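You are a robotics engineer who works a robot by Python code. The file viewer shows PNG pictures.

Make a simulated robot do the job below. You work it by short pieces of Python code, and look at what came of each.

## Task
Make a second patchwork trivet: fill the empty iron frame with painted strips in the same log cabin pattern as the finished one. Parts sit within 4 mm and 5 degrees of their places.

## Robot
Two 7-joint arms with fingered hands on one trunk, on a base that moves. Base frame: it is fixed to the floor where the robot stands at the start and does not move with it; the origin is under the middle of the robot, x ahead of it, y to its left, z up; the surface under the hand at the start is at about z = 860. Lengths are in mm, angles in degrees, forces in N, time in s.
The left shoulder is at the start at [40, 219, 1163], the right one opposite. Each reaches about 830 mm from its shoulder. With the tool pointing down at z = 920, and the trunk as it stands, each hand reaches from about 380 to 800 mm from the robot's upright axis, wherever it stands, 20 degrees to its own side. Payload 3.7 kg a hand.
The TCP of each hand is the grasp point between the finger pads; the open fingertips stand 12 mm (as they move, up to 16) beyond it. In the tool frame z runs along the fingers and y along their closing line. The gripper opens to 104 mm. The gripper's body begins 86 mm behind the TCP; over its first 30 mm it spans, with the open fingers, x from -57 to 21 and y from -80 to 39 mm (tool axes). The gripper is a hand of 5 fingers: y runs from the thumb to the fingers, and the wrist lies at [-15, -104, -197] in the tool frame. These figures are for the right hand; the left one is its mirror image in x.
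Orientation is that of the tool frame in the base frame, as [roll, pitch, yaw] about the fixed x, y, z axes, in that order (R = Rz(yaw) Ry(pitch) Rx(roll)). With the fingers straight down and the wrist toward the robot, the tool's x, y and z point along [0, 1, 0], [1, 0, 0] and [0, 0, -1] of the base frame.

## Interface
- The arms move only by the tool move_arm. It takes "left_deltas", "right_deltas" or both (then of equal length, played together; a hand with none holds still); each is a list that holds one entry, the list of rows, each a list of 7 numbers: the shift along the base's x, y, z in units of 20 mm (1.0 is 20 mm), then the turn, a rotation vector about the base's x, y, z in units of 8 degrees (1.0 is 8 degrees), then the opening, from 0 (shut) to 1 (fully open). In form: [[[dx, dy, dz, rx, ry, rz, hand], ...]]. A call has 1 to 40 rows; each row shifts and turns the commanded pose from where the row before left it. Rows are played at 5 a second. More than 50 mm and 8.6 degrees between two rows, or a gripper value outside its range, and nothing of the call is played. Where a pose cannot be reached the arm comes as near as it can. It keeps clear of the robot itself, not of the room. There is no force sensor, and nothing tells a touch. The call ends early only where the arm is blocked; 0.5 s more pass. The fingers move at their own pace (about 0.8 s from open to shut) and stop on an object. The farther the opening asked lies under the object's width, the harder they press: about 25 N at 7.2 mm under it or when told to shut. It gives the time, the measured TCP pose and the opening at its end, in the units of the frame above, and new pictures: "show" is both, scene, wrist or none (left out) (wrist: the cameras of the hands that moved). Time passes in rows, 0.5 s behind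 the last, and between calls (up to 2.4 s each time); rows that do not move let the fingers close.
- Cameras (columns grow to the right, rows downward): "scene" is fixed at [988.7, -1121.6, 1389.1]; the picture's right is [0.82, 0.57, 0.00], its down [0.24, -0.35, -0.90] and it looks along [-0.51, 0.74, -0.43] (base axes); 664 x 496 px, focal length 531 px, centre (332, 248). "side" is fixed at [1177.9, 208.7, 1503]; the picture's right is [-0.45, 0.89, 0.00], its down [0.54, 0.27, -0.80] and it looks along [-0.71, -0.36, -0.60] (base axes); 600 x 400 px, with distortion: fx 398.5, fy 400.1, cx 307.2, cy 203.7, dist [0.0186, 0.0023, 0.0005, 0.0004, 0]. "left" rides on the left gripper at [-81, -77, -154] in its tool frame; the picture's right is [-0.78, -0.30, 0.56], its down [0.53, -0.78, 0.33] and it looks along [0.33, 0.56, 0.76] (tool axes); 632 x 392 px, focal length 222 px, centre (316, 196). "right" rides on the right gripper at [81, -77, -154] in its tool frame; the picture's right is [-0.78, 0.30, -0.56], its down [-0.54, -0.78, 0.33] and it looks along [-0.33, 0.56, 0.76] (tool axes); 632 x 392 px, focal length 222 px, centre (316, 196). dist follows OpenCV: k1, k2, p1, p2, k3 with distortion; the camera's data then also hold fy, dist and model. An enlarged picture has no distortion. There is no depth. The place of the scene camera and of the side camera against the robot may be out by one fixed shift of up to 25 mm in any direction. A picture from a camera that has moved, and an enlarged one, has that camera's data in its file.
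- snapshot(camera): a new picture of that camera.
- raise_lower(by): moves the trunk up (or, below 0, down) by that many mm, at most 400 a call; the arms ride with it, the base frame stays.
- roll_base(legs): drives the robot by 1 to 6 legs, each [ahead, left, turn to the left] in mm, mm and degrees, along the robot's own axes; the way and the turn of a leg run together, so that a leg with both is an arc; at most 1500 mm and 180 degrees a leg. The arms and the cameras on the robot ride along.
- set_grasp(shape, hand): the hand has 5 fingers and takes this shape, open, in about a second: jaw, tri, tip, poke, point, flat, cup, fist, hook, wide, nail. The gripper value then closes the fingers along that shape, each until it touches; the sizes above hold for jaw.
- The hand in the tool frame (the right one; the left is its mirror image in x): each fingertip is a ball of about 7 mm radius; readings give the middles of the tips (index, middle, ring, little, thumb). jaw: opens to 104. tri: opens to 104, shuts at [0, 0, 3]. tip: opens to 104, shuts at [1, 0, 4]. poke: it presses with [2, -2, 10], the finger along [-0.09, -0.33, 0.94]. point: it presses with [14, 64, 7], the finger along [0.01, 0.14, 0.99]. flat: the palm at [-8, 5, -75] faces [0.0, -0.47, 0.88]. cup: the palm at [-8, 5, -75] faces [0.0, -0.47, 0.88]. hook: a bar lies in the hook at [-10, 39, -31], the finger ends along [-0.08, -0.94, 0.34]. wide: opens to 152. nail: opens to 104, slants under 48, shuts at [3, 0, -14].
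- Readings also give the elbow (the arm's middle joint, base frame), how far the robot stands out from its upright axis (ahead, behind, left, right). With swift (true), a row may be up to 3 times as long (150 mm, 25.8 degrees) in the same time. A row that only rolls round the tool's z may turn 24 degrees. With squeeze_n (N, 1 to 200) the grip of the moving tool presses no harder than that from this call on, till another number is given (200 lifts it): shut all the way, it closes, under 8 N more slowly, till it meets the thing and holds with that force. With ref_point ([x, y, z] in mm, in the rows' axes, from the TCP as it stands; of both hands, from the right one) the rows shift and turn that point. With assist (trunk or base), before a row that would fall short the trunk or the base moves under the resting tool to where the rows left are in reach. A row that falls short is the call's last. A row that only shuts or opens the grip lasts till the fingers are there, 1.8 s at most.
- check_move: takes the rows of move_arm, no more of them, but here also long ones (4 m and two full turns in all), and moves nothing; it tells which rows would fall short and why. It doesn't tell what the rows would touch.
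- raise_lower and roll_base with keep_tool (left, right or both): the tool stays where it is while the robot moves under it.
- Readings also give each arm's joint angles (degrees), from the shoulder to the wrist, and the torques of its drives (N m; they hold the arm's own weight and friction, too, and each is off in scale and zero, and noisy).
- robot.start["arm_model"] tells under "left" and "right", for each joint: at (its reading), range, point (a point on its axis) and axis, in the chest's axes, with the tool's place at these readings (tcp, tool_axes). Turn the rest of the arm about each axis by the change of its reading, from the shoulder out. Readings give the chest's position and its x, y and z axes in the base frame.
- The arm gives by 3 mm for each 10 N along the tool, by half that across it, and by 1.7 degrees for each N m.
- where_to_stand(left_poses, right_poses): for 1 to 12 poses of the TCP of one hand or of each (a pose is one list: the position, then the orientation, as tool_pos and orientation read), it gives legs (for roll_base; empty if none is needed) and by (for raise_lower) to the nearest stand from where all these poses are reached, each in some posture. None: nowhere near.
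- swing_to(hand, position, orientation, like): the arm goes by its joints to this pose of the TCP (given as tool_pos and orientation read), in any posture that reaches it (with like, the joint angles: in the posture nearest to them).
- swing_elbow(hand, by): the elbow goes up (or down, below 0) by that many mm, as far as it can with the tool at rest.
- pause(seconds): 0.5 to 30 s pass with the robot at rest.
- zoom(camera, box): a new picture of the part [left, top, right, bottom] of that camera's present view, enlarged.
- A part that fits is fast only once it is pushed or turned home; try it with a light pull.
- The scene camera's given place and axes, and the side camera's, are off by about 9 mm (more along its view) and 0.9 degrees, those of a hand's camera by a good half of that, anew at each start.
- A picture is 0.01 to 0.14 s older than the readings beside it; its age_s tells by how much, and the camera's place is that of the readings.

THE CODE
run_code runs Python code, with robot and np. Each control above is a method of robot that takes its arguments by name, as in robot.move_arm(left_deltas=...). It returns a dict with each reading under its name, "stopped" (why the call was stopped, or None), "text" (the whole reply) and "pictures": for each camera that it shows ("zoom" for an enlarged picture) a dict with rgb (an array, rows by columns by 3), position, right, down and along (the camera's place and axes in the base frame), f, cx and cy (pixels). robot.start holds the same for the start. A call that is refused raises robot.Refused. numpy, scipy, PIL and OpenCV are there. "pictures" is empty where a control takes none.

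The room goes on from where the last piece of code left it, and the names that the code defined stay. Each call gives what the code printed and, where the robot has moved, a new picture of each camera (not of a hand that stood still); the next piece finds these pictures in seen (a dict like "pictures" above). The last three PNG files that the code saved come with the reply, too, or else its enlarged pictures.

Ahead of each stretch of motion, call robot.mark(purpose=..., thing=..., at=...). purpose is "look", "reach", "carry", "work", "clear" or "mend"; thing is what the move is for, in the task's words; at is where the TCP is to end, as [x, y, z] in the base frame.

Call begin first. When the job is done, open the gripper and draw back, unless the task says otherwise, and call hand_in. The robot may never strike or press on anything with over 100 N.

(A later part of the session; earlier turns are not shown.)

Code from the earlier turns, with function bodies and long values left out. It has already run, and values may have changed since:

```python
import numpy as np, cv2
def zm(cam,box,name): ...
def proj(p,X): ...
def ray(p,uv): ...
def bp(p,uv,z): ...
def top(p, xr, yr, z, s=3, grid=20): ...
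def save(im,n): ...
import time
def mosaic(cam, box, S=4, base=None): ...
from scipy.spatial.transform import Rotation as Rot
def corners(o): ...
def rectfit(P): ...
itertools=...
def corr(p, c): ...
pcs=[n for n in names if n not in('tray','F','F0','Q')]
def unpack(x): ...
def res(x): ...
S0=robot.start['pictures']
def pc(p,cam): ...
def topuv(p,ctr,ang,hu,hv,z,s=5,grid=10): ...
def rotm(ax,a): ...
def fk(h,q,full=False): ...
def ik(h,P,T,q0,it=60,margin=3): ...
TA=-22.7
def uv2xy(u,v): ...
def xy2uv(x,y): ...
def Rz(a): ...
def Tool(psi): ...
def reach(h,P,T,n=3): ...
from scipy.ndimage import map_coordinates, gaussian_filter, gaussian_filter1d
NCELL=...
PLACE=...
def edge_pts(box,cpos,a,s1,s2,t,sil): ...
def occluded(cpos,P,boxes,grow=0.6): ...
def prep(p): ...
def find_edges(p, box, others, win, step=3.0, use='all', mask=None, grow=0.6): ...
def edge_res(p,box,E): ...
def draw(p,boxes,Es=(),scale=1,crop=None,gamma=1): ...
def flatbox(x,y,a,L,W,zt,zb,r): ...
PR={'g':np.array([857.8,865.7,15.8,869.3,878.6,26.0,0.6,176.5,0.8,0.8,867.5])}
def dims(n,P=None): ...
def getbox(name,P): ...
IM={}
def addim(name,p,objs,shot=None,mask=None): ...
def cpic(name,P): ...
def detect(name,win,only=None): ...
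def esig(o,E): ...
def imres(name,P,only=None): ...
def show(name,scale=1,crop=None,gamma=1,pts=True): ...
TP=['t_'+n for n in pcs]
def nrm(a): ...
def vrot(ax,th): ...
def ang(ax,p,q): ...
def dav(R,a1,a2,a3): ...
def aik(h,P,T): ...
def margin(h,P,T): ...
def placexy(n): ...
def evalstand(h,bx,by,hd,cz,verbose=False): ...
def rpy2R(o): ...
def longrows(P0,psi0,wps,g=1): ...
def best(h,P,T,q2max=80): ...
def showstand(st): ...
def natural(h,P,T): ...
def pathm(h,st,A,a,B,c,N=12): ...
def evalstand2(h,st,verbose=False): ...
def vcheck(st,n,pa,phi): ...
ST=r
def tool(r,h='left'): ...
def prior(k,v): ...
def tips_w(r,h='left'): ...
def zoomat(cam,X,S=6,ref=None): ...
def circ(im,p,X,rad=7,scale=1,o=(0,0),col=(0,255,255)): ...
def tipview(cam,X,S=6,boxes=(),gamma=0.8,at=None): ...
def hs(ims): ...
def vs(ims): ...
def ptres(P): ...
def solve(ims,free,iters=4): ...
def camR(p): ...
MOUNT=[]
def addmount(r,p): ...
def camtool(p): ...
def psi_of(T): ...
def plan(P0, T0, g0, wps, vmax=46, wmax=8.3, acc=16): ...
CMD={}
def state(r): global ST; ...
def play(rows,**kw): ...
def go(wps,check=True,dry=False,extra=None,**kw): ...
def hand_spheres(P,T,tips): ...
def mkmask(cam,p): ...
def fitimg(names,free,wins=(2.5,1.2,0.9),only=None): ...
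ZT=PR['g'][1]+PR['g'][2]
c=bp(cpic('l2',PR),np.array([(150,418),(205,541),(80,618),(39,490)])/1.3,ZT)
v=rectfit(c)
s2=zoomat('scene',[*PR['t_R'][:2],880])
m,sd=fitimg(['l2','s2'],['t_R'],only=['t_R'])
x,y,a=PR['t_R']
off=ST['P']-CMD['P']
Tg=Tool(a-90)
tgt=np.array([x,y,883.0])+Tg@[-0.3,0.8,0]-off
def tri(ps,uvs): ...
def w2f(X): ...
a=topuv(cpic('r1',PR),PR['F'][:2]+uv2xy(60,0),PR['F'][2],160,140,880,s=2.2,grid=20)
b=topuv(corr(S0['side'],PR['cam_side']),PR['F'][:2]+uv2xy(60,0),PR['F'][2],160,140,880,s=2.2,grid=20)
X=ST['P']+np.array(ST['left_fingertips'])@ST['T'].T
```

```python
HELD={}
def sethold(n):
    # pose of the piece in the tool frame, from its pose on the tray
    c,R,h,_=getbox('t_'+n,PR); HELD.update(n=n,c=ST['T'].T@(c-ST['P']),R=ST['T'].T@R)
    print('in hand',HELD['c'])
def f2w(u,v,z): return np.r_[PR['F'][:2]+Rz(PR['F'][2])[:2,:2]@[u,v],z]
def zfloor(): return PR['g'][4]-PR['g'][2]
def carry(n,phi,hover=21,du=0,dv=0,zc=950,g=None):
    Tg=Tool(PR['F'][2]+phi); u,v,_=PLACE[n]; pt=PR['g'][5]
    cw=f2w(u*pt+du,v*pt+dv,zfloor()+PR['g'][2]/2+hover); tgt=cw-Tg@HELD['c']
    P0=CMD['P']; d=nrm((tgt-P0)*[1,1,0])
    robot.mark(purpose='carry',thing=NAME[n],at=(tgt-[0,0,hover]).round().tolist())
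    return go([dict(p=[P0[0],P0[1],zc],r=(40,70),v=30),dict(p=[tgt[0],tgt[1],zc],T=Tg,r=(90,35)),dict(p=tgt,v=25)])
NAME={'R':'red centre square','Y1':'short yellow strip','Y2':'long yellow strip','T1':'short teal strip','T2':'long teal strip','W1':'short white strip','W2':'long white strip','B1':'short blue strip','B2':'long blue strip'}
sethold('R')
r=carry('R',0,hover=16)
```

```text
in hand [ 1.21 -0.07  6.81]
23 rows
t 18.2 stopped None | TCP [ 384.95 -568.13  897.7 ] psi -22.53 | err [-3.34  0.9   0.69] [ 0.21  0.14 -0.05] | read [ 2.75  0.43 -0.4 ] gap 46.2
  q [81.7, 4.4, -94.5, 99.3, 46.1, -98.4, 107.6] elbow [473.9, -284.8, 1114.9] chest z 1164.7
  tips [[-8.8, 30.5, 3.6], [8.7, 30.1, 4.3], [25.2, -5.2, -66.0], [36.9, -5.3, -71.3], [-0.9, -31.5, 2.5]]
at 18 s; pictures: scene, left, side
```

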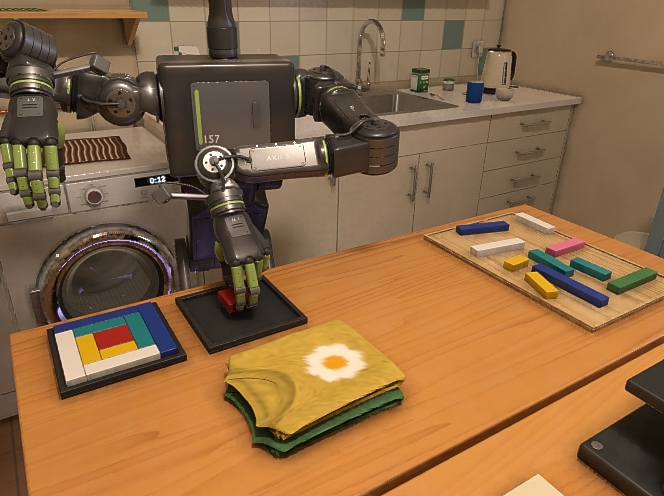

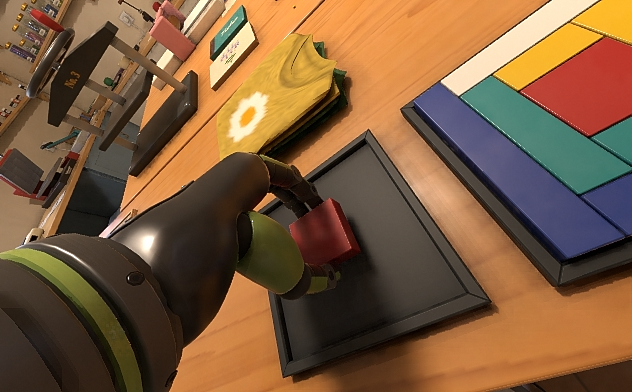

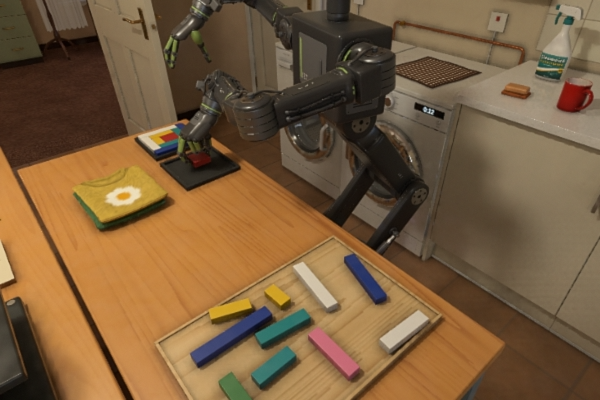

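```python
PLACED=[]; CNT=[0]
RREF=robot.snapshot(camera='right')['pictures']['right']
def boxin(cam,ref,X,pad=6):
    W,H={'scene':(664,496),'side':(600,400),'left':(632,392),'right':(632,392)}[cam]
    q=corr(ref,PR['cam_'+cam]); X=X[(X-q['position'])@q['along']>20]; uv=proj(q,X)
    return [max(0,uv[:,0].min()-pad),max(0,uv[:,1].min()-pad),min(W,uv[:,0].max()+pad),min(H,uv[:,1].max()+pad)]
def bcorners(b): return b[0]+(np.array(list(itertools.product((-1,1),repeat=3)))*b[2])@b[1].T
def shots(objs,focus,cams=('scene','side','right','left')):
    CNT[0]+=1; k=CNT[0]; X=np.vstack([bcorners(getbox(o,PR)) for o in focus]); names=[]
    for cam in cams:
        ref=S0[cam] if cam in('scene','side') else (RREF if cam=='right' else ST['lp'])
        b=boxin(cam,ref,X)
        if b[2]-b[0]<10 or b[3]-b[1]<10: continue
        W,H={'scene':(664,496),'side':(600,400),'left':(632,392),'right':(632,392)}[cam]
        S={'scene':4.5,'side':5.5,'right':3,'left':2.5}[cam]
        p=mosaic(cam,b,S); nm=f'{cam}{k}'
        addim(nm,p,objs,None if cam in('scene','side') else nm,mkmask(cam,p)); names.append(nm)
    return names
def heldpose(b):
    c,R=b; a=np.degrees(np.arctan2(R[1,0],R[0,0])); rv=np.degrees(Rot.from_matrix(Rz(-a)@R).as_rotvec()); return np.r_[c,a+rv[2],rv[0],rv[1]]
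def relF(key):
    b=getbox(key,PR); n=key[2:].split('#')[0]; u,v,a=PLACE[n]; pt=PR['g'][5]
    q=w2f(b[0])-[u*pt,v*pt,zfloor()+b[2][2]]; R=Rz(-PR['F'][2])@b[1]; per=90 if n=='R' else 180
    da=(np.degrees(np.arctan2(R[1,0],R[0,0]))-a+per/2)%per-per/2
    tilt=np.degrees(np.cross([0,0,1],R[:,2]))[:2]
    return np.r_[q,da,tilt]
def sheet(names,crop=None,H=520,**kw):
    ims=[show(n,1,gamma=0.8,**kw) for n in names]
    ims=[cv2.resize(i,None,fx=min(H/i.shape[0],760/i.shape[1]),fy=min(H/i.shape[0],760/i.shape[1]),interpolation=cv2.INTER_AREA) for i in ims]
    return vs([hs(ims[i:i+2]) for i in range(0,len(ims),2)])
def measure_held():
    n=HELD['n']; key=f'h_{n}#{CNT[0]+1}'
    PR[key]=heldpose((ST['P']+ST['T']@HELD['c'],ST['T']@HELD['R'])); p0=PR[key].copy()
    objs=['F','F0','Q',key]+['f_'+m for m in PLACED]
    names=shots(objs,['F',key]); sh=['shot_'+IM[m]['shot'] for m in names if IM[m]['shot']]
    for m in names: detect(m,3.0,[o for o in objs if o in('F','F0','Q')])
    solve(names,sh,3)
    m,sd=fitimg(names,sh+[key],wins=(3,1.5,1.0))
    print('fit',round(m,2),'pose-pred',PR[key]-p0,'sd',sd[key]); print({s:PR[s] for s in sh})
    print('rel. to its place (u,v,z,yaw,tilt u,tilt v):',relF(key))
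    HELD['key']=key; save(sheet(names),'a'); return names
t0=time.time(); NM=measure_held(); print(time.time()-t0)
```

```text
fit 0.34 pose-pred [ 1.27 -2.82  0.36  0.3   1.29  0.73] sd [0.07 0.07 0.07 0.14 0.19 0.2 ]
{'shot_right1': array([-0.32, -0.22,  0.56, -0.04,  0.02,  0.15]), 'shot_left1': array([ 0.54, -1.29,  0.29,  0.05, -0.05,  0.06])}
rel. to its place (u,v,z,yaw,tilt u,tilt v): [-1.2  -2.55 17.06  0.28 -1.01  1.4 ]
12.95708179473877
at 18 s; pictures: a.png
```

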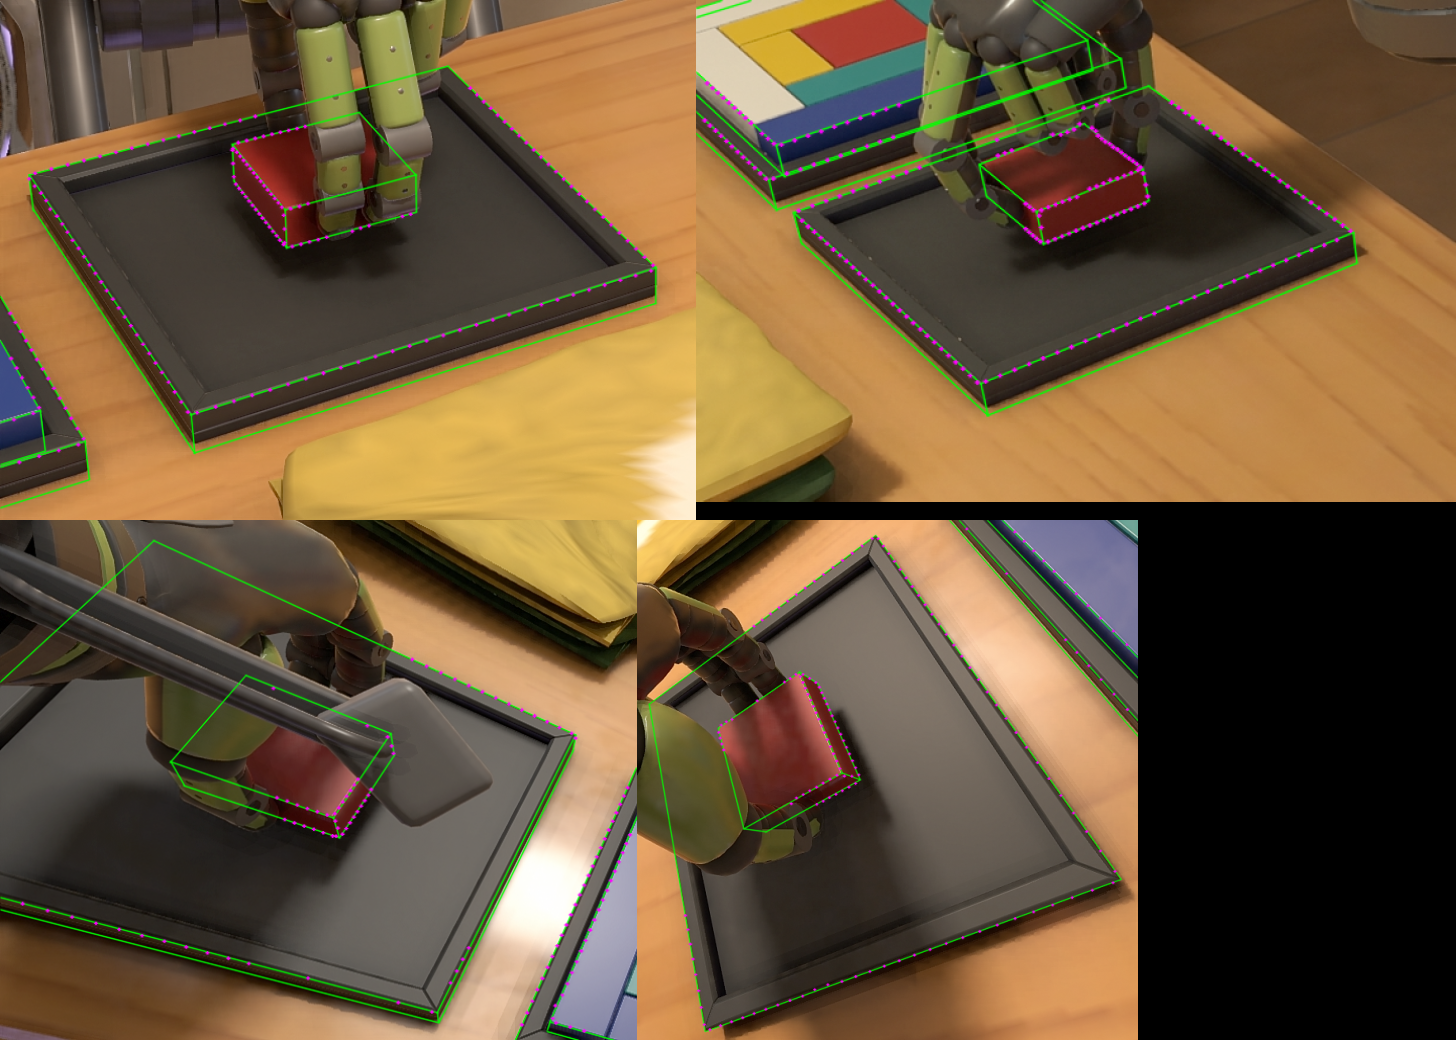

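```python
def prior(k,v):
    if k in('cam_scene','cam_side'): return v/np.array([15,15,15,.8,.8,.8])
    if k[:4]=='cam_': return v/np.array([3.5,3.5,3.5,.4,.4,.4])
    if k[:5]=='shot_': return v/np.array([.6,.6,.6,.1,.1,.1])
    if k=='g': return (v-np.array([861,865,16,870,880,26,0.6,176,.8,.8,868]))/np.array([5,8,2,8,8,2,.5,5,.3,.5,8])
    return np.zeros(0)
m,sd=solve(list(IM),list(PR),3); print(m)
for k in PR:
    if k[:2]!='t_': print(k,PR[k])
print(relF(HELD['key']))
import matplotlib; matplotlib.use('Agg'); import matplotlib.pyplot as plt
fig,ax=plt.subplots(2,4,figsize=(18,9))
zr=PR['g'][3]
for j,(nm,axis,sg) in enumerate([('+u',0,1),('-u',0,-1),('+v',1,1),('-v',1,-1)]):
    for i,z in enumerate((zr,zfloor())):
        for im in('r1','l1','sA','left1','dA'):
            p=cpic(im,PR); d=np.arange(68,92,0.1); w=np.arange(-60,-20,1.) if axis==0 else np.arange(20,60,1.)
            D,Wd=np.meshgrid(d,w); U,V=(sg*D,Wd) if axis==0 else (Wd,sg*D)
            X=np.c_[PR['F'][:2]+np.c_[U.ravel(),V.ravel()]@Rz(PR['F'][2])[:2,:2].T,np.full(U.size,z)]
            uv=proj(p,X)-0.5; I=map_coordinates(p['rgb'].mean(2),[uv[:,1],uv[:,0]],order=1,cval=np.nan).reshape(D.shape)
            ax[i,j].plot(d,np.nanmean(I,0),label=im+' %d'%(sg*w2f(p['position'])[axis]))
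        ax[i,j].set_title(nm+(' rim' if i==0 else ' floor')); ax[i,j].legend(); ax[i,j].grid(); ax[i,j].set_ylim(0,130); ax[i,j].set_xticks(range(68,93,2))
plt.tight_layout(); plt.savefig('b.png',dpi=90)
```

```text
0.285409393627828
g [861.   868.69  16.62 873.26 882.58  26.06   0.86 176.5    0.89   1.19 868.  ]
cam_scene [-13.64  11.19   7.54  -0.44  -0.32  -1.54]
cam_side [-8.68 -5.48 21.53  0.36 -0.2   0.25]
cam_left [-2.07  1.14 -6.96  0.6  -0.01 -0.24]
cam_right [-0.99 -0.79  1.08 -0.63  0.04  0.04]
F [ 388.47 -567.32  -22.55]
F0 [ 303.99 -759.18  -23.11]
Q [ 304.17 -759.4   -23.02]
shot_L0 [-0.33  0.2   0.16  0.04 -0.01  0.04]
shot_R0 [ 0.46 -0.15  0.04  0.02  0.03 -0.1 ]
shot_R1 [-0.12  0.14 -0.44 -0.02 -0.03 -0.01]
shot_L1 [ 0.19  0.14 -0.08 -0.01  0.05 -0.02]
shot_L2 [-0.35 -0.04 -0.59  0.03 -0.01 -0.09]
h_R#1 [ 386.39 -569.23  891.33   67.78    1.43    1.03]
shot_right1 [-0.37 -0.01  0.43 -0.03  0.    0.11]
shot_left1 [ 0.27 -0.67  0.14  0.02 -0.06  0.06]
[-1.19 -2.56 17.06  0.34 -1.04  1.42]
Traceback (most recent call last):
  File "code29", line 12, in <module>
    import matplotlib; matplotlib.use('Agg'); import matplotlib.pyplot as plt
    ^^^^^^^^^^^^^^^^^
ModuleNotFoundError: No module named 'matplotlib'
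at 18 s; pictures: none, as the robot has not moved
```

```python
def strips(z):
    cols=[]
    for nm,axis,sg in [('+u',0,1),('-u',0,-1),('+v',1,1),('-v',1,-1)]:
        rows=[]
        for im in('r1','l1','sA','left1','dA'):
            p=cpic(im,PR); d=np.arange(68,92,1/15); w=np.linspace(-60,-20,60) if axis==0 else np.linspace(-50,-10,60)
            D,Wd=np.meshgrid(d,w); U,V=(sg*D,Wd) if axis==0 else (Wd,sg*D)
            X=np.c_[PR['F'][:2]+np.c_[U.ravel(),V.ravel()]@Rz(PR['F'][2])[:2,:2].T,np.full(U.size,z)]
            uv=(proj(p,X)-0.5).astype(np.float32); I=cv2.remap(p['rgb'],uv[:,0].reshape(D.shape),uv[:,1].reshape(D.shape),cv2.INTER_CUBIC)
            I=np.clip(I*2.2,0,255).astype(np.uint8); c=w2f(p['position'])
            cv2.putText(I,'%s %s %.2f'%(nm,im,(sg*c[axis]-80)/(c[2]-z)),(2,12),0,0.42,(0,255,0),1); rows.append(I)
        bar=np.zeros((22,360,3),np.uint8)
        for x in range(70,92,2): cv2.line(bar,((x-68)*15,0),((x-68)*15,7),(255,255,255)); cv2.putText(bar,str(x),((x-68)*15-8,19),0,0.38,(255,255,255))
        cols.append(np.pad(vs(rows+[bar]),((0,0),(0,6),(0,0))))
    return hs(cols)
save(vs([strips(PR['g'][3]),strips(zfloor())]),'b')
```

```text
at 18 s; pictures: b.png
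```

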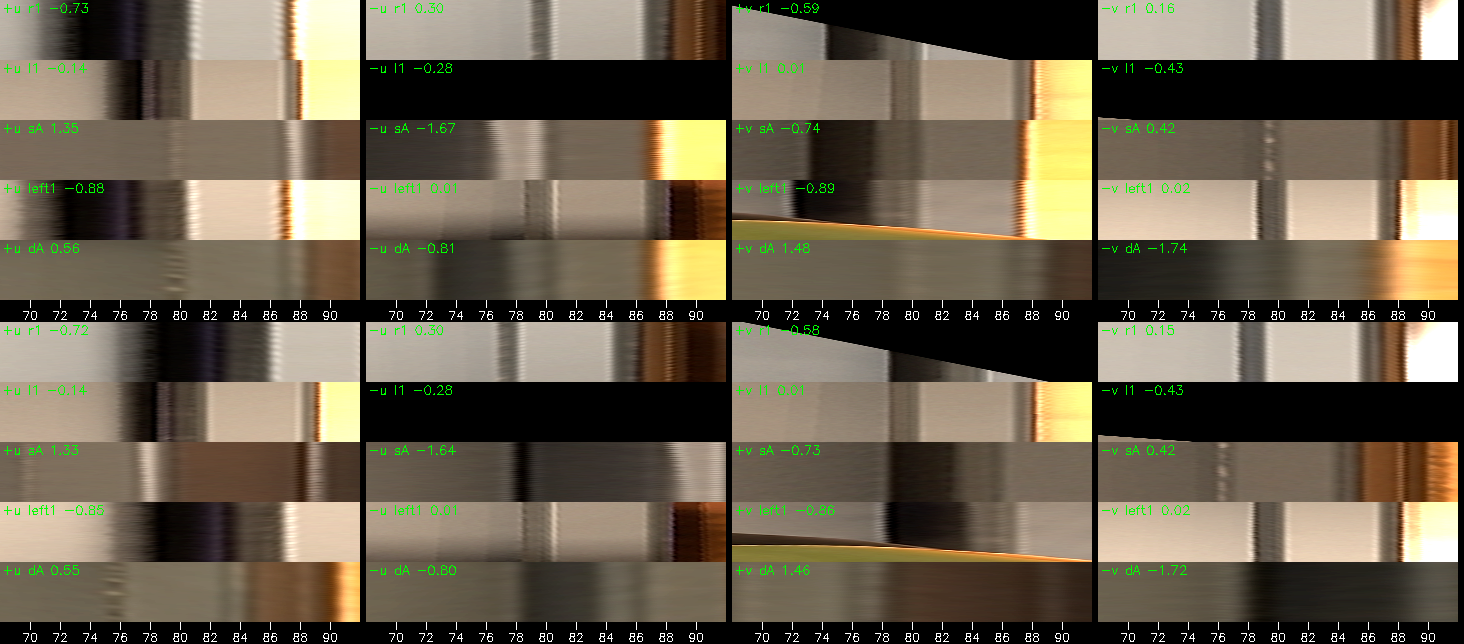

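```python
def corrected(du=0,dv=0,dz=0,tilt=1.0):
    # commanded pose that brings the held piece to its place + (du,dv,dz)
    e=relF(HELD['key']); c=PR[HELD['key']][:3]; RF=Rz(PR['F'][2])
    dR=Rot.from_rotvec(np.radians(RF@[-tilt*e[4],-tilt*e[5],-e[3]])).as_matrix()
    c2=c+RF@(np.array([du,dv,dz])-e[:3])
    return c2+dR@(CMD['P']-c),dR@CMD['T']
def rehold():
    c,R,_,_=getbox(HELD['key'],PR); HELD.update(c=ST['T'].T@(c-ST['P']),R=ST['T'].T@R)
rehold()
P,T=corrected(0,0,0.2)
robot.mark(purpose='carry',thing=NAME['R'],at=P.round().tolist())
r=go([dict(p=P+[0,0,7],T=T,r=4,v=10),dict(p=P,v=5)])
NM=measure_held()
```

```text
3 rows
t 19.2 stopped None | TCP [ 389.22 -566.74  880.94] psi -22.95 | err [-0.99  0.44  0.73] [ 0.35 -0.08 -0.11] | read [ 0.08 -0.36 -0.24] gap 46.0
  q [80.4, 3.9, -96.8, 98.6, 43.5, -97.9, 107.8] elbow [473.5, -284.3, 1108.0] chest z 1164.7
  tips [[-8.8, 30.5, 3.6], [8.7, 30.1, 4.3], [24.6, -4.2, -64.9], [36.9, -5.3, -71.3], [-0.9, -31.5, 2.5]]
fit 0.26 pose-pred [-2.23 -0.2   0.11  0.54 -0.77  0.36] sd [0.07 0.06 0.07 0.13 0.18 0.2 ]
{'shot_right2': array([-0.3 ,  0.06,  0.01, -0.01,  0.02,  0.07]), 'shot_left2': array([ 1.  ,  0.21, -0.83, -0.03,  0.07,  0.08])}
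rel. to its place (u,v,z,yaw,tilt u,tilt v): [ 0.41 -0.55  0.45  0.46 -0.14 -0.92]
at 19 s; pictures: scene, left, side, a.png
```

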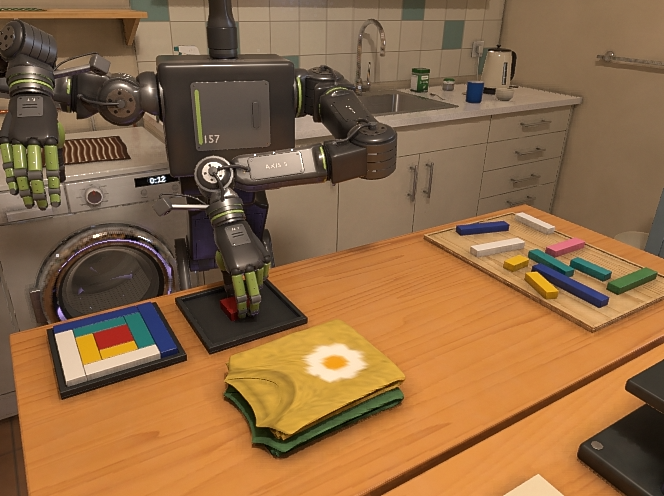

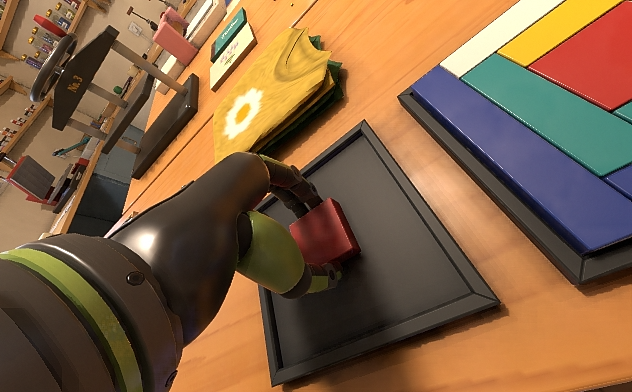

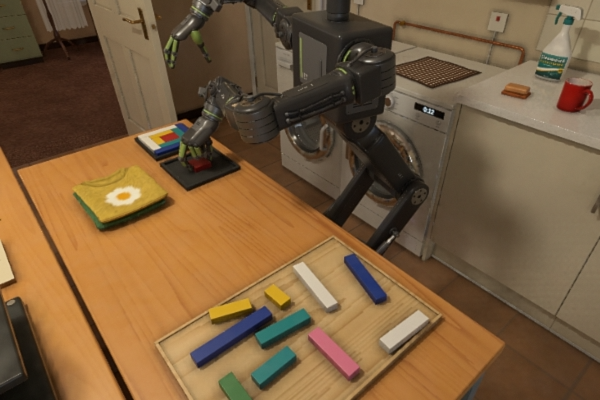

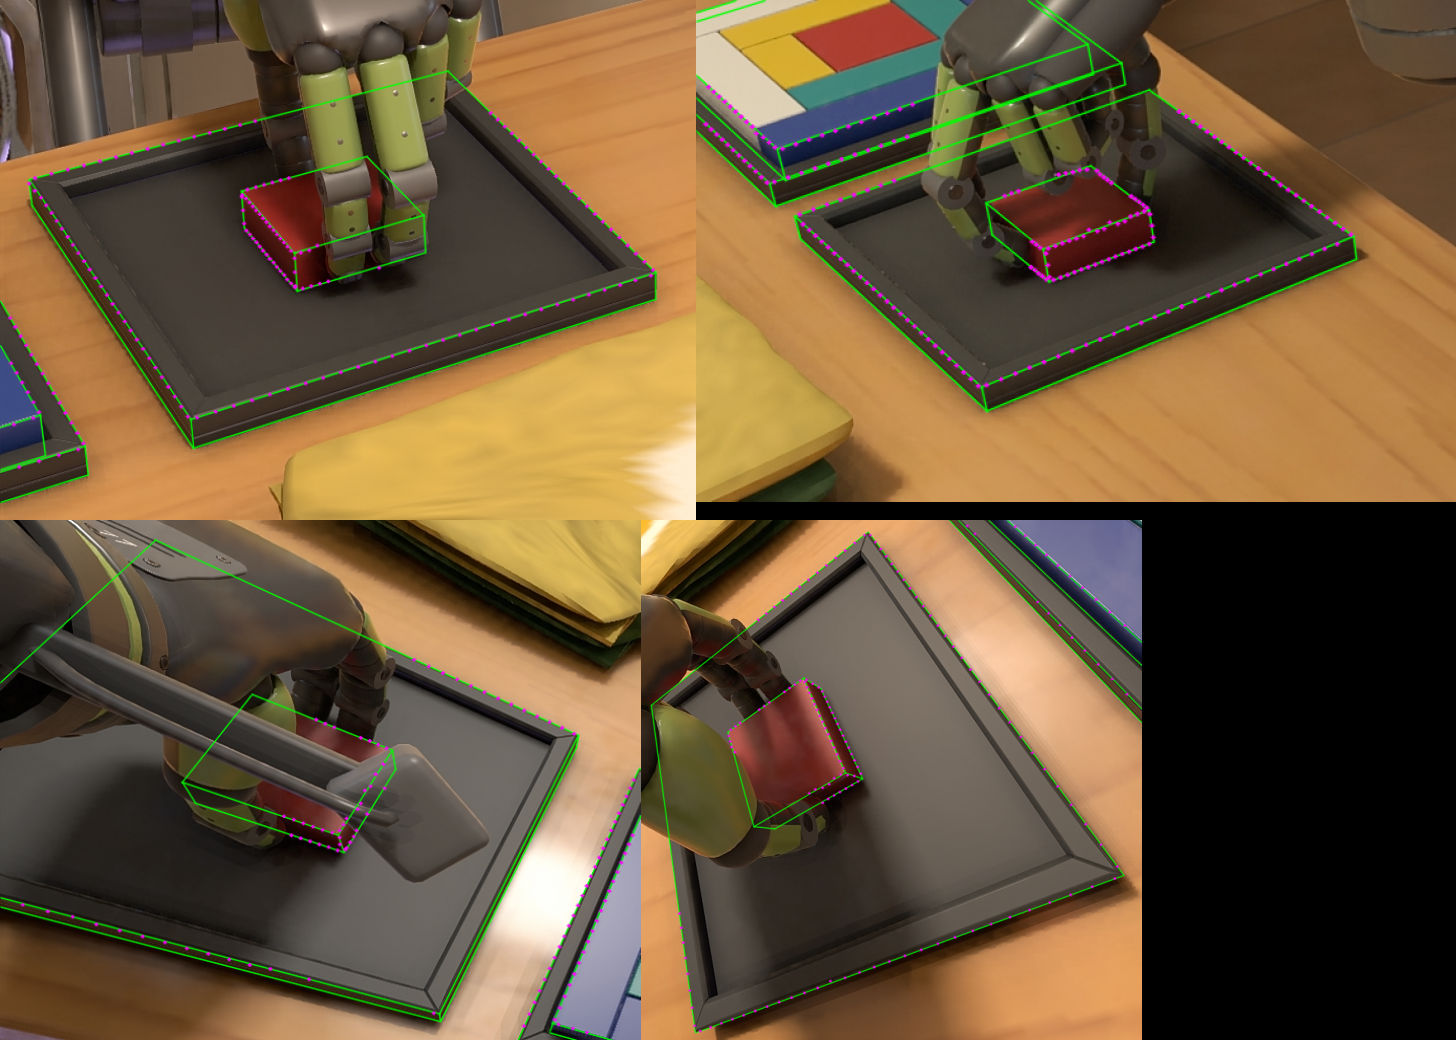

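```python
def release_reach(n_next,psi,g_rel,g_next,zh=918,zc=950,dxy=(0,0),lift_r=(35,70),mid=None):
    n=HELD['n']; e=PR[HELD['key']]; PR['f_'+n]=np.array([e[0],e[1],e[3]]); 
    if n not in PLACED: PLACED.append(n)
    robot.mark(purpose='clear',thing=NAME[n],at=(CMD['P']+[0,0,30]).round().tolist())
    play([[0,0,0,0,0,0,g_rel]])
    return reach(n_next,psi,g_next,zh,zc,dxy,lift_r,mid)
def reach(n,psi,g,zh=918,zc=950,dxy=(0,0),lift_r=(35,70),mid=None):
    P0=CMD['P']; tgt=np.r_[PR['t_'+n][:2]+dxy,zh]
    robot.mark(purpose='reach',thing=NAME[n],at=[round(tgt[0]),round(tgt[1]),883])
    return go([dict(p=[P0[0],P0[1],zc],r=lift_r,v=30)]+(mid or [])+[dict(p=[tgt[0],tgt[1],zc],T=Tool(psi),g=g,r=(90,28)),dict(p=tgt,v=25)])
ONTRAY=[n for n in pcs if n!='R']
def check_tray(n):
    objs=['t_'+m for m in ONTRAY]; old=PR['t_'+n].copy()
    c=PR['t_'+n]; PR['tray']=np.array([c[0],c[1],TA,190,190])
    names=shots(objs,['tray'],('scene','left')); PR.pop('tray'); sh=['shot_'+names[-1]]
    for m in names: detect(m,2.5)
    solve(names,sh,3)
    m,sd=fitimg(names,sh+['t_'+n],wins=(2.0,1.0))
    k=sum(len(E['t']) for nm in names for o,E in IM[nm]['E'] if o=='t_'+n)
    print('fit',round(m,2),'pts',k,'moved',PR['t_'+n]-old,'shot',PR[sh[0]])
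    fixtool(names[-1])
    X=ST['P']+np.array(ST['left_fingertips'])@ST['T'].T
    save(hs([circ(show(nm,1,pts=False),cpic(nm,PR),X[[0,1,4]]) for nm in names]),'a'); return names
def fixtool(nm):
    # TCP from the fitted camera pose (nominal mount taken out), a steadier value than one reading
    p=corr(IM[nm]['p'],PR['shot_'+nm]); ST['P'],ST['T']=camtool(p)
    print('TCP fitted',ST['P'],'err',ST['P']-CMD['P'],np.degrees(Rot.from_matrix(ST['T']@CMD['T'].T).as_rotvec()))
def check_frame(cams=('scene','side','right')):
    objs=['F','F0','Q']+['f_'+m for m in PLACED]
    names=shots(objs,['F'],cams); sh=['shot_'+IM[m]['shot'] for m in names if IM[m]['shot']]
    for m in names: detect(m,2.0,['F','F0','Q'])
    F=PR['F'].copy(); solve(names,sh+['F'],3); dF=PR['F']-F
    if np.abs(dF[:2]).max()<0.4 and abs(dF[2])<0.2: PR['F']=F
    m,sd=fitimg(names,sh+['f_'+m for m in PLACED],wins=(1.5,0.8))
    print('frame moved',dF,'fit',round(m,2))
    for n in PLACED: print('  ',n,relF('f_'+n)[[0,1,3]])
    save(sheet(names),'b'); return names
r=release_reach('Y1',PR['t_Y1'][2]-180,0.62,0.62)
NM=check_tray('Y1'); NF=check_frame()
```

```text
t 20.5 stopped None | TCP [ 388.06 -568.13  881.57] psi -23.07 | err [-2.14 -0.95  1.37] [ 0.32  0.04 -0.23] | read [-0.26  1.63 -1.47] gap 65.5
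  q [80.3, 3.8, -96.8, 98.6, 43.5, -97.9, 107.9] elbow [473.1, -282.7, 1107.1] chest z 1164.7
  tips [[-9.0, 39.2, 3.9], [9.9, 39.2, 4.5], [24.6, -7.0, -57.9], [37.1, -8.4, -64.0], [-0.1, -40.6, 3.0]]
18 rows
t 25.2 stopped None | TCP [724.03 -99.74 918.69] psi -108.45 | err [-1.56  0.24  0.69] [-0.05  0.12  0.04] | read [-0.73 -0.26 -1.09] gap 65.6
  q [80.9, 71.3, -87.2, 53.6, 128.4, -85.0, -94.0] elbow [491.8, 66.5, 1148.2] chest z 1166.0
  tips [[-9.0, 39.2, 3.9], [9.9, 39.2, 4.5], [25.2, -7.1, -54.3], [35.0, -8.0, -61.8], [-0.1, -40.6, 3.0]]
fit 0.48 pts 139 moved [ 0.06 -0.    0.28] shot [-0.3   1.88  0.34 -0.19  0.05  0.12]
TCP fitted [726.1  -98.58 917.8 ] err [ 0.5   1.41 -0.2 ] [ 0.13 -0.03  0.04]
frame moved [-0.05 -0.05  0.02] fit 0.29
   R [ 0.12 -0.57  0.15]
at 25 s; pictures: scene, left, side, a.png, b.png
```

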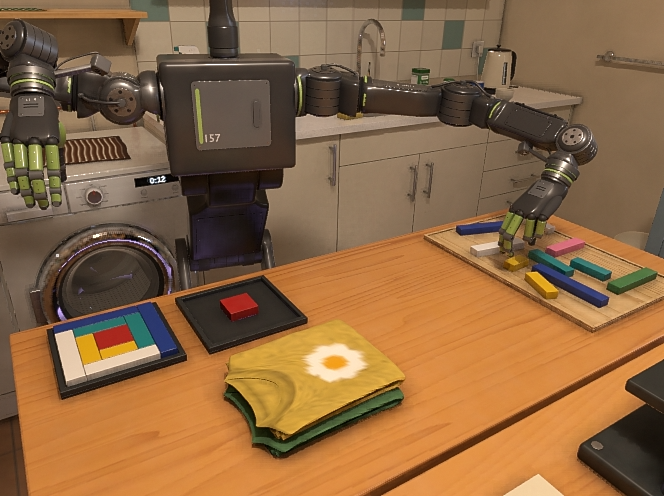

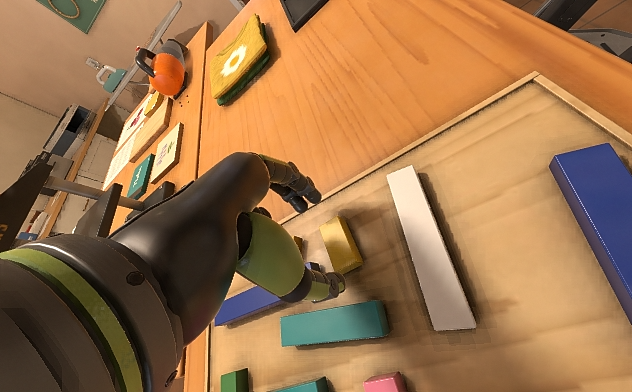

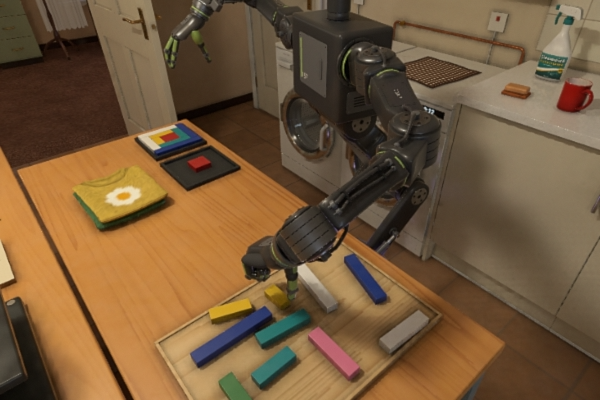

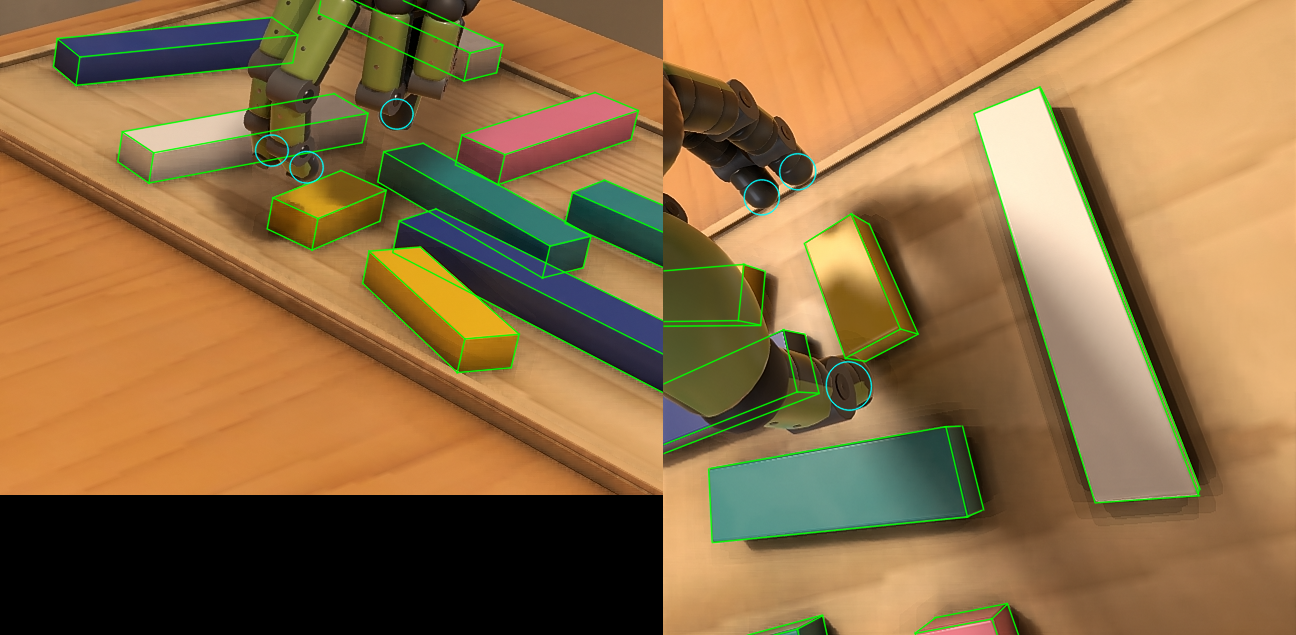

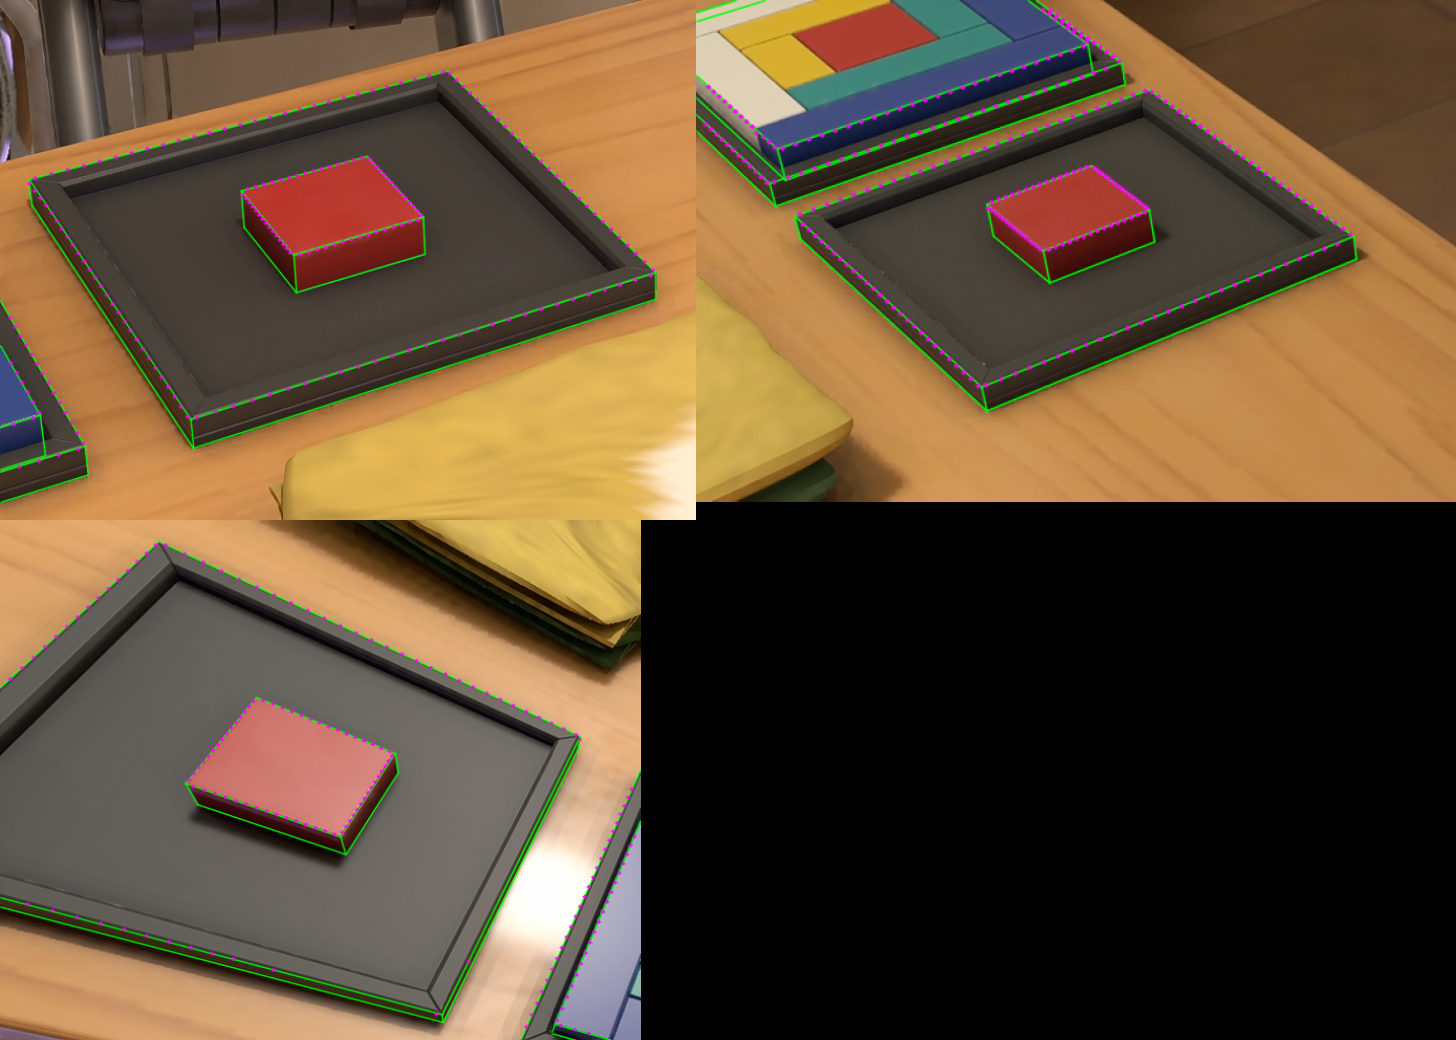

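```python
def prior(k,v):
    if k in('cam_scene','cam_side'): return v/np.array([15,15,15,.8,.8,.8])
    if k[:4]=='cam_': return v/np.array([3.5,3.5,3.5,.4,.4,.4])
    if k[:5]=='shot_': return v/np.array([.7,.7,.7,.12,.12,.12])
    if k=='g': return (v-np.array([861,865,16,870,880,26,0.6,176,.8,.8,868]))/np.array([5,8,2,8,8,2,.5,5,.3,.5,8])
    return np.zeros(0)
CAL=[k for k in IM]
t0=time.time(); m,sd=solve(CAL,list(PR),3); print(m,time.time()-t0)
for k in PR:
    if k[:2]!='t_' or k=='t_Y1': print(k,PR[k],sd[k])
fixtool(NM[-1]); print(ptres(PR).reshape(-1,2)); print(np.mean(MOUNT,0)[:3],np.std(MOUNT,0)[:3],len(MOUNT))
X=ST['P']+np.array(ST['left_fingertips'])@ST['T'].T
def big(nm,X,hw=110,sc=3,boxes=True):
    p=cpic(nm,PR); c=proj(p,X).mean(0); cr=[max(0,int(c[0]-hw)),max(0,int(c[1]-hw)),int(c[0]+hw),int(c[1]+hw)]
    return circ(draw(p,[getbox(o,PR) for o in IM[nm]['objs']] if boxes else [],(),sc,cr,0.7),p,X,scale=sc,o=cr[:2])
save(hs([big(NM[0],X[[0,1,4]]),big(NM[1],X[[0,1,4]],165,2)]),'a')
```

```text
0.30299645232705635 7.0102503299713135
g [861.   869.17  16.6  873.67 882.99  26.03   0.83 176.27   0.91   1.18 868.  ] [4.99 0.51 0.06 0.51 0.5  0.02 0.04 0.17 0.08 0.23 7.97]
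cam_scene [-12.98  10.8    8.98  -0.44  -0.37  -1.56] [0.82 0.5  0.9  0.01 0.04 0.02]
cam_side [-7.64 -6.33 22.94  0.34 -0.25  0.23] [0.76 0.57 0.84 0.02 0.04 0.03]
cam_left [-1.88  1.5  -7.27  0.56 -0.02 -0.23] [0.42 0.4  0.52 0.06 0.07 0.06]
cam_right [-1.28 -0.53  1.19 -0.56  0.04  0.07] [0.65 0.6  0.62 0.07 0.07 0.07]
t_Y1 [724.76 -99.91  71.66] [0.44 0.43 0.11]
F [ 388.47 -566.98  -22.5 ] [0.43 0.45 0.05]
F0 [ 304.31 -758.65  -23.06] [0.53 0.56 0.06]
Q [ 304.49 -758.93  -22.91] [0.53 0.55 0.06]
shot_L0 [-0.22  0.1   0.05  0.05  0.01 -0.  ] [0.45 0.44 0.38 0.06 0.07 0.05]
shot_R0 [ 0.81 -0.23 -0.11 -0.02  0.02 -0.16] [0.5  0.53 0.45 0.07 0.07 0.06]
shot_R1 [-0.26 -0.14 -0.54 -0.02 -0.03 -0.07] [0.44 0.52 0.42 0.07 0.07 0.06]
shot_L1 [ 0.13  0.09  0.06  0.01  0.02 -0.06] [0.44 0.52 0.49 0.07 0.08 0.07]
shot_L2 [-0.4   0.27 -0.97  0.04  0.   -0.13] [0.42 0.46 0.39 0.06 0.07 0.06]
h_R#1 [ 386.38 -568.89  891.71   67.8     1.42    1.04] [0.43 0.45 0.5  0.14 0.19 0.2 ]
shot_right1 [-0.51 -0.03  0.54 -0.03 -0.02  0.11] [0.53 0.54 0.51 0.08 0.09 0.08]
shot_left1 [-0.06 -0.91  0.44  0.05 -0.12  0.03] [0.46 0.42 0.35 0.07 0.09 0.06]
h_R#2 [ 388.63 -567.64  875.11   67.93   -0.92    0.16] [0.43 0.45 0.51 0.14 0.18 0.2 ]
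shot_right2 [-0.42  0.04  0.05  0.    0.    0.05] [0.52 0.55 0.52 0.08 0.08 0.08]
shot_left2 [ 0.61 -0.02 -0.54  0.    0.02  0.06] [0.46 0.42 0.35 0.07 0.09 0.06]
f_R [ 388.35 -567.56   67.65] [0.43 0.46 0.2 ]
shot_left3 [-0.14  0.89  0.41 -0.14  0.06  0.08] [0.49 0.52 0.43 0.08 0.08 0.06]
shot_right4 [0.34 0.34 0.1  0.02 0.03 0.07] [0.45 0.53 0.52 0.08 0.08 0.07]
TCP fitted [725.08 -99.18 917.99] err [-0.51  0.81 -0.01] [0.1  0.03 0.04]
[[ 0.55  0.49]
 [ 0.18 -0.8 ]
 [-0.1  -0.48]
 [ 0.07  0.93]
 [-1.15  0.81]
 [-0.54 -1.62]
 [-0.67 -1.21]
 [ 0.34  0.83]
 [ 0.24 -0.49]
 [-0.1  -0.28]]
[ -81.25  -76.54 -154.18] [0.84 1.27 1.14] 9
at 25 s; pictures: a.png
```

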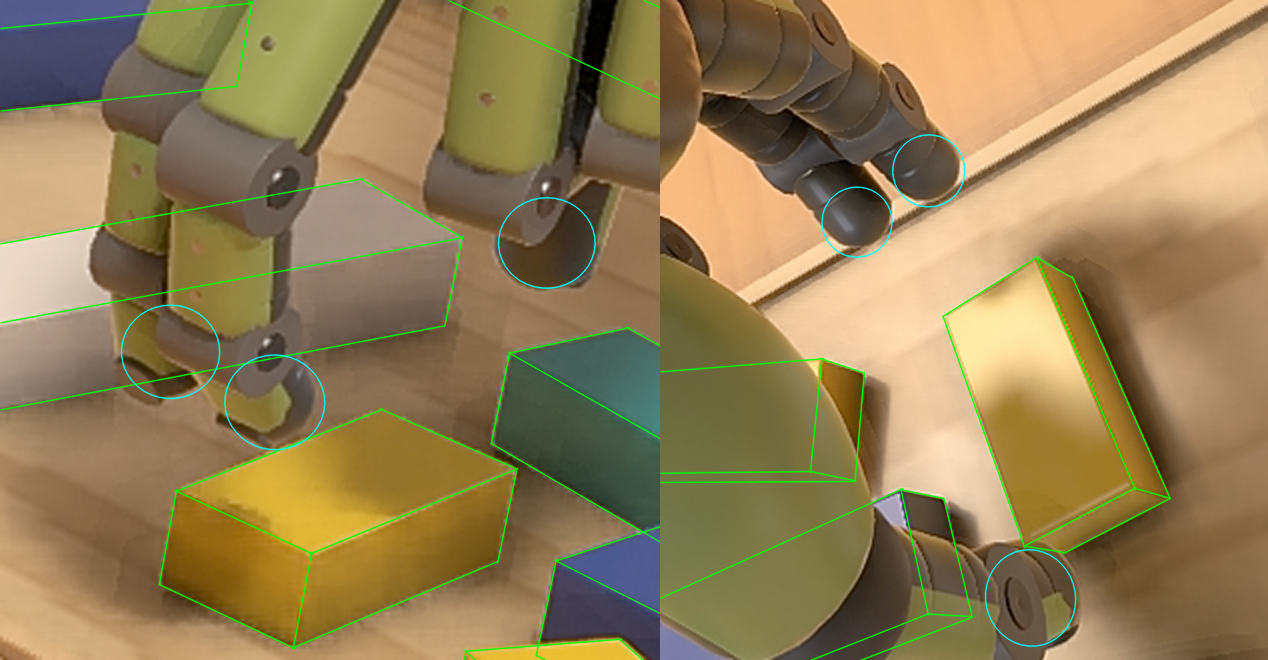

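```python
def grip(n,psi,depth=6.0,tipz=3.7,tx=0.3,ty=-0.6,g=0.0,sq=8,close=True):
    x,y,a=PR['t_'+n]; off=0.7*(ST['P']-CMD['P']); Tg=Tool(psi)
    tgt=np.array([x,y,PR['g'][1]+PR['g'][2]-depth+tipz])-Tg@[tx,ty,0]-off
    robot.mark(purpose='reach',thing=NAME[n],at=tgt.round().tolist())
    go([dict(p=tgt+[0,0,20],T=Tg,r=8,v=16),dict(p=tgt,v=10)],extra=[[0,0,0,0,0,0,g]] if close else None,squeeze_n=sq)
    ST['P'],ST['T']=CMD['P']+off,CMD['T']
    sethold(n)
grip('Y1',PR['t_Y1'][2]-180)
if 43<ST['left_finger_gap']<52:
    ONTRAY.remove('Y1'); r=carry('Y1',-90,du=2.5); NM=measure_held()
```

```text
5 rows
t 28.0 stopped None | TCP [ 723.13 -100.59  883.86] psi -108.56 | err [-1.52  0.36  0.38] [-0.02  0.1  -0.22] | read [-1.73  0.69 -0.96] gap 45.9
  q [75.9, 70.2, -87.0, 52.2, 130.0, -81.7, -97.2] elbow [490.7, 62.2, 1136.4] chest z 1166.0
  tips [[-8.9, 29.3, 4.0], [8.4, 28.8, 3.7], [24.3, -6.9, -60.8], [35.5, -6.8, -66.4], [-0.3, -33.3, 2.5]]
in hand [ 0.3 -0.6  6. ]
18 rows
t 32.5 stopped None | TCP [ 423.84 -583.4   901.9 ] psi -112.72 | err [-2.5  -0.07  0.21] [ 0.09 -0.04 -0.22] | read [ 1.26  0.4  -0.8 ] gap 45.9
  q [87.1, 20.4, -98.4, 85.9, 97.2, -44.3, -15.4] elbow [518.7, -205.7, 1149.3] chest z 1166.5
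  tips [[-8.9, 29.3, 4.0], [8.2, 29.6, 4.7], [25.3, -4.8, -65.3], [37.8, -6.6, -71.8], [-0.5, -32.6, 2.6]]
fit 0.33 pose-pred [ 1.79  0.67 -0.51  0.74  0.7   0.66] sd [0.06 0.06 0.06 0.18 0.34 0.21]
{'shot_right5': array([-0.14,  0.88, -0.03, -0.04, -0.09, -0.02]), 'shot_left5': array([-0.02,  2.39,  0.37,  0.1 , -0.04,  0.06])}
rel. to its place (u,v,z,yaw,tilt u,tilt v): [ 1.62  0.29 20.7   0.52 -0.57  0.7 ]
at 33 s; pictures: scene, left, side, a.png
```

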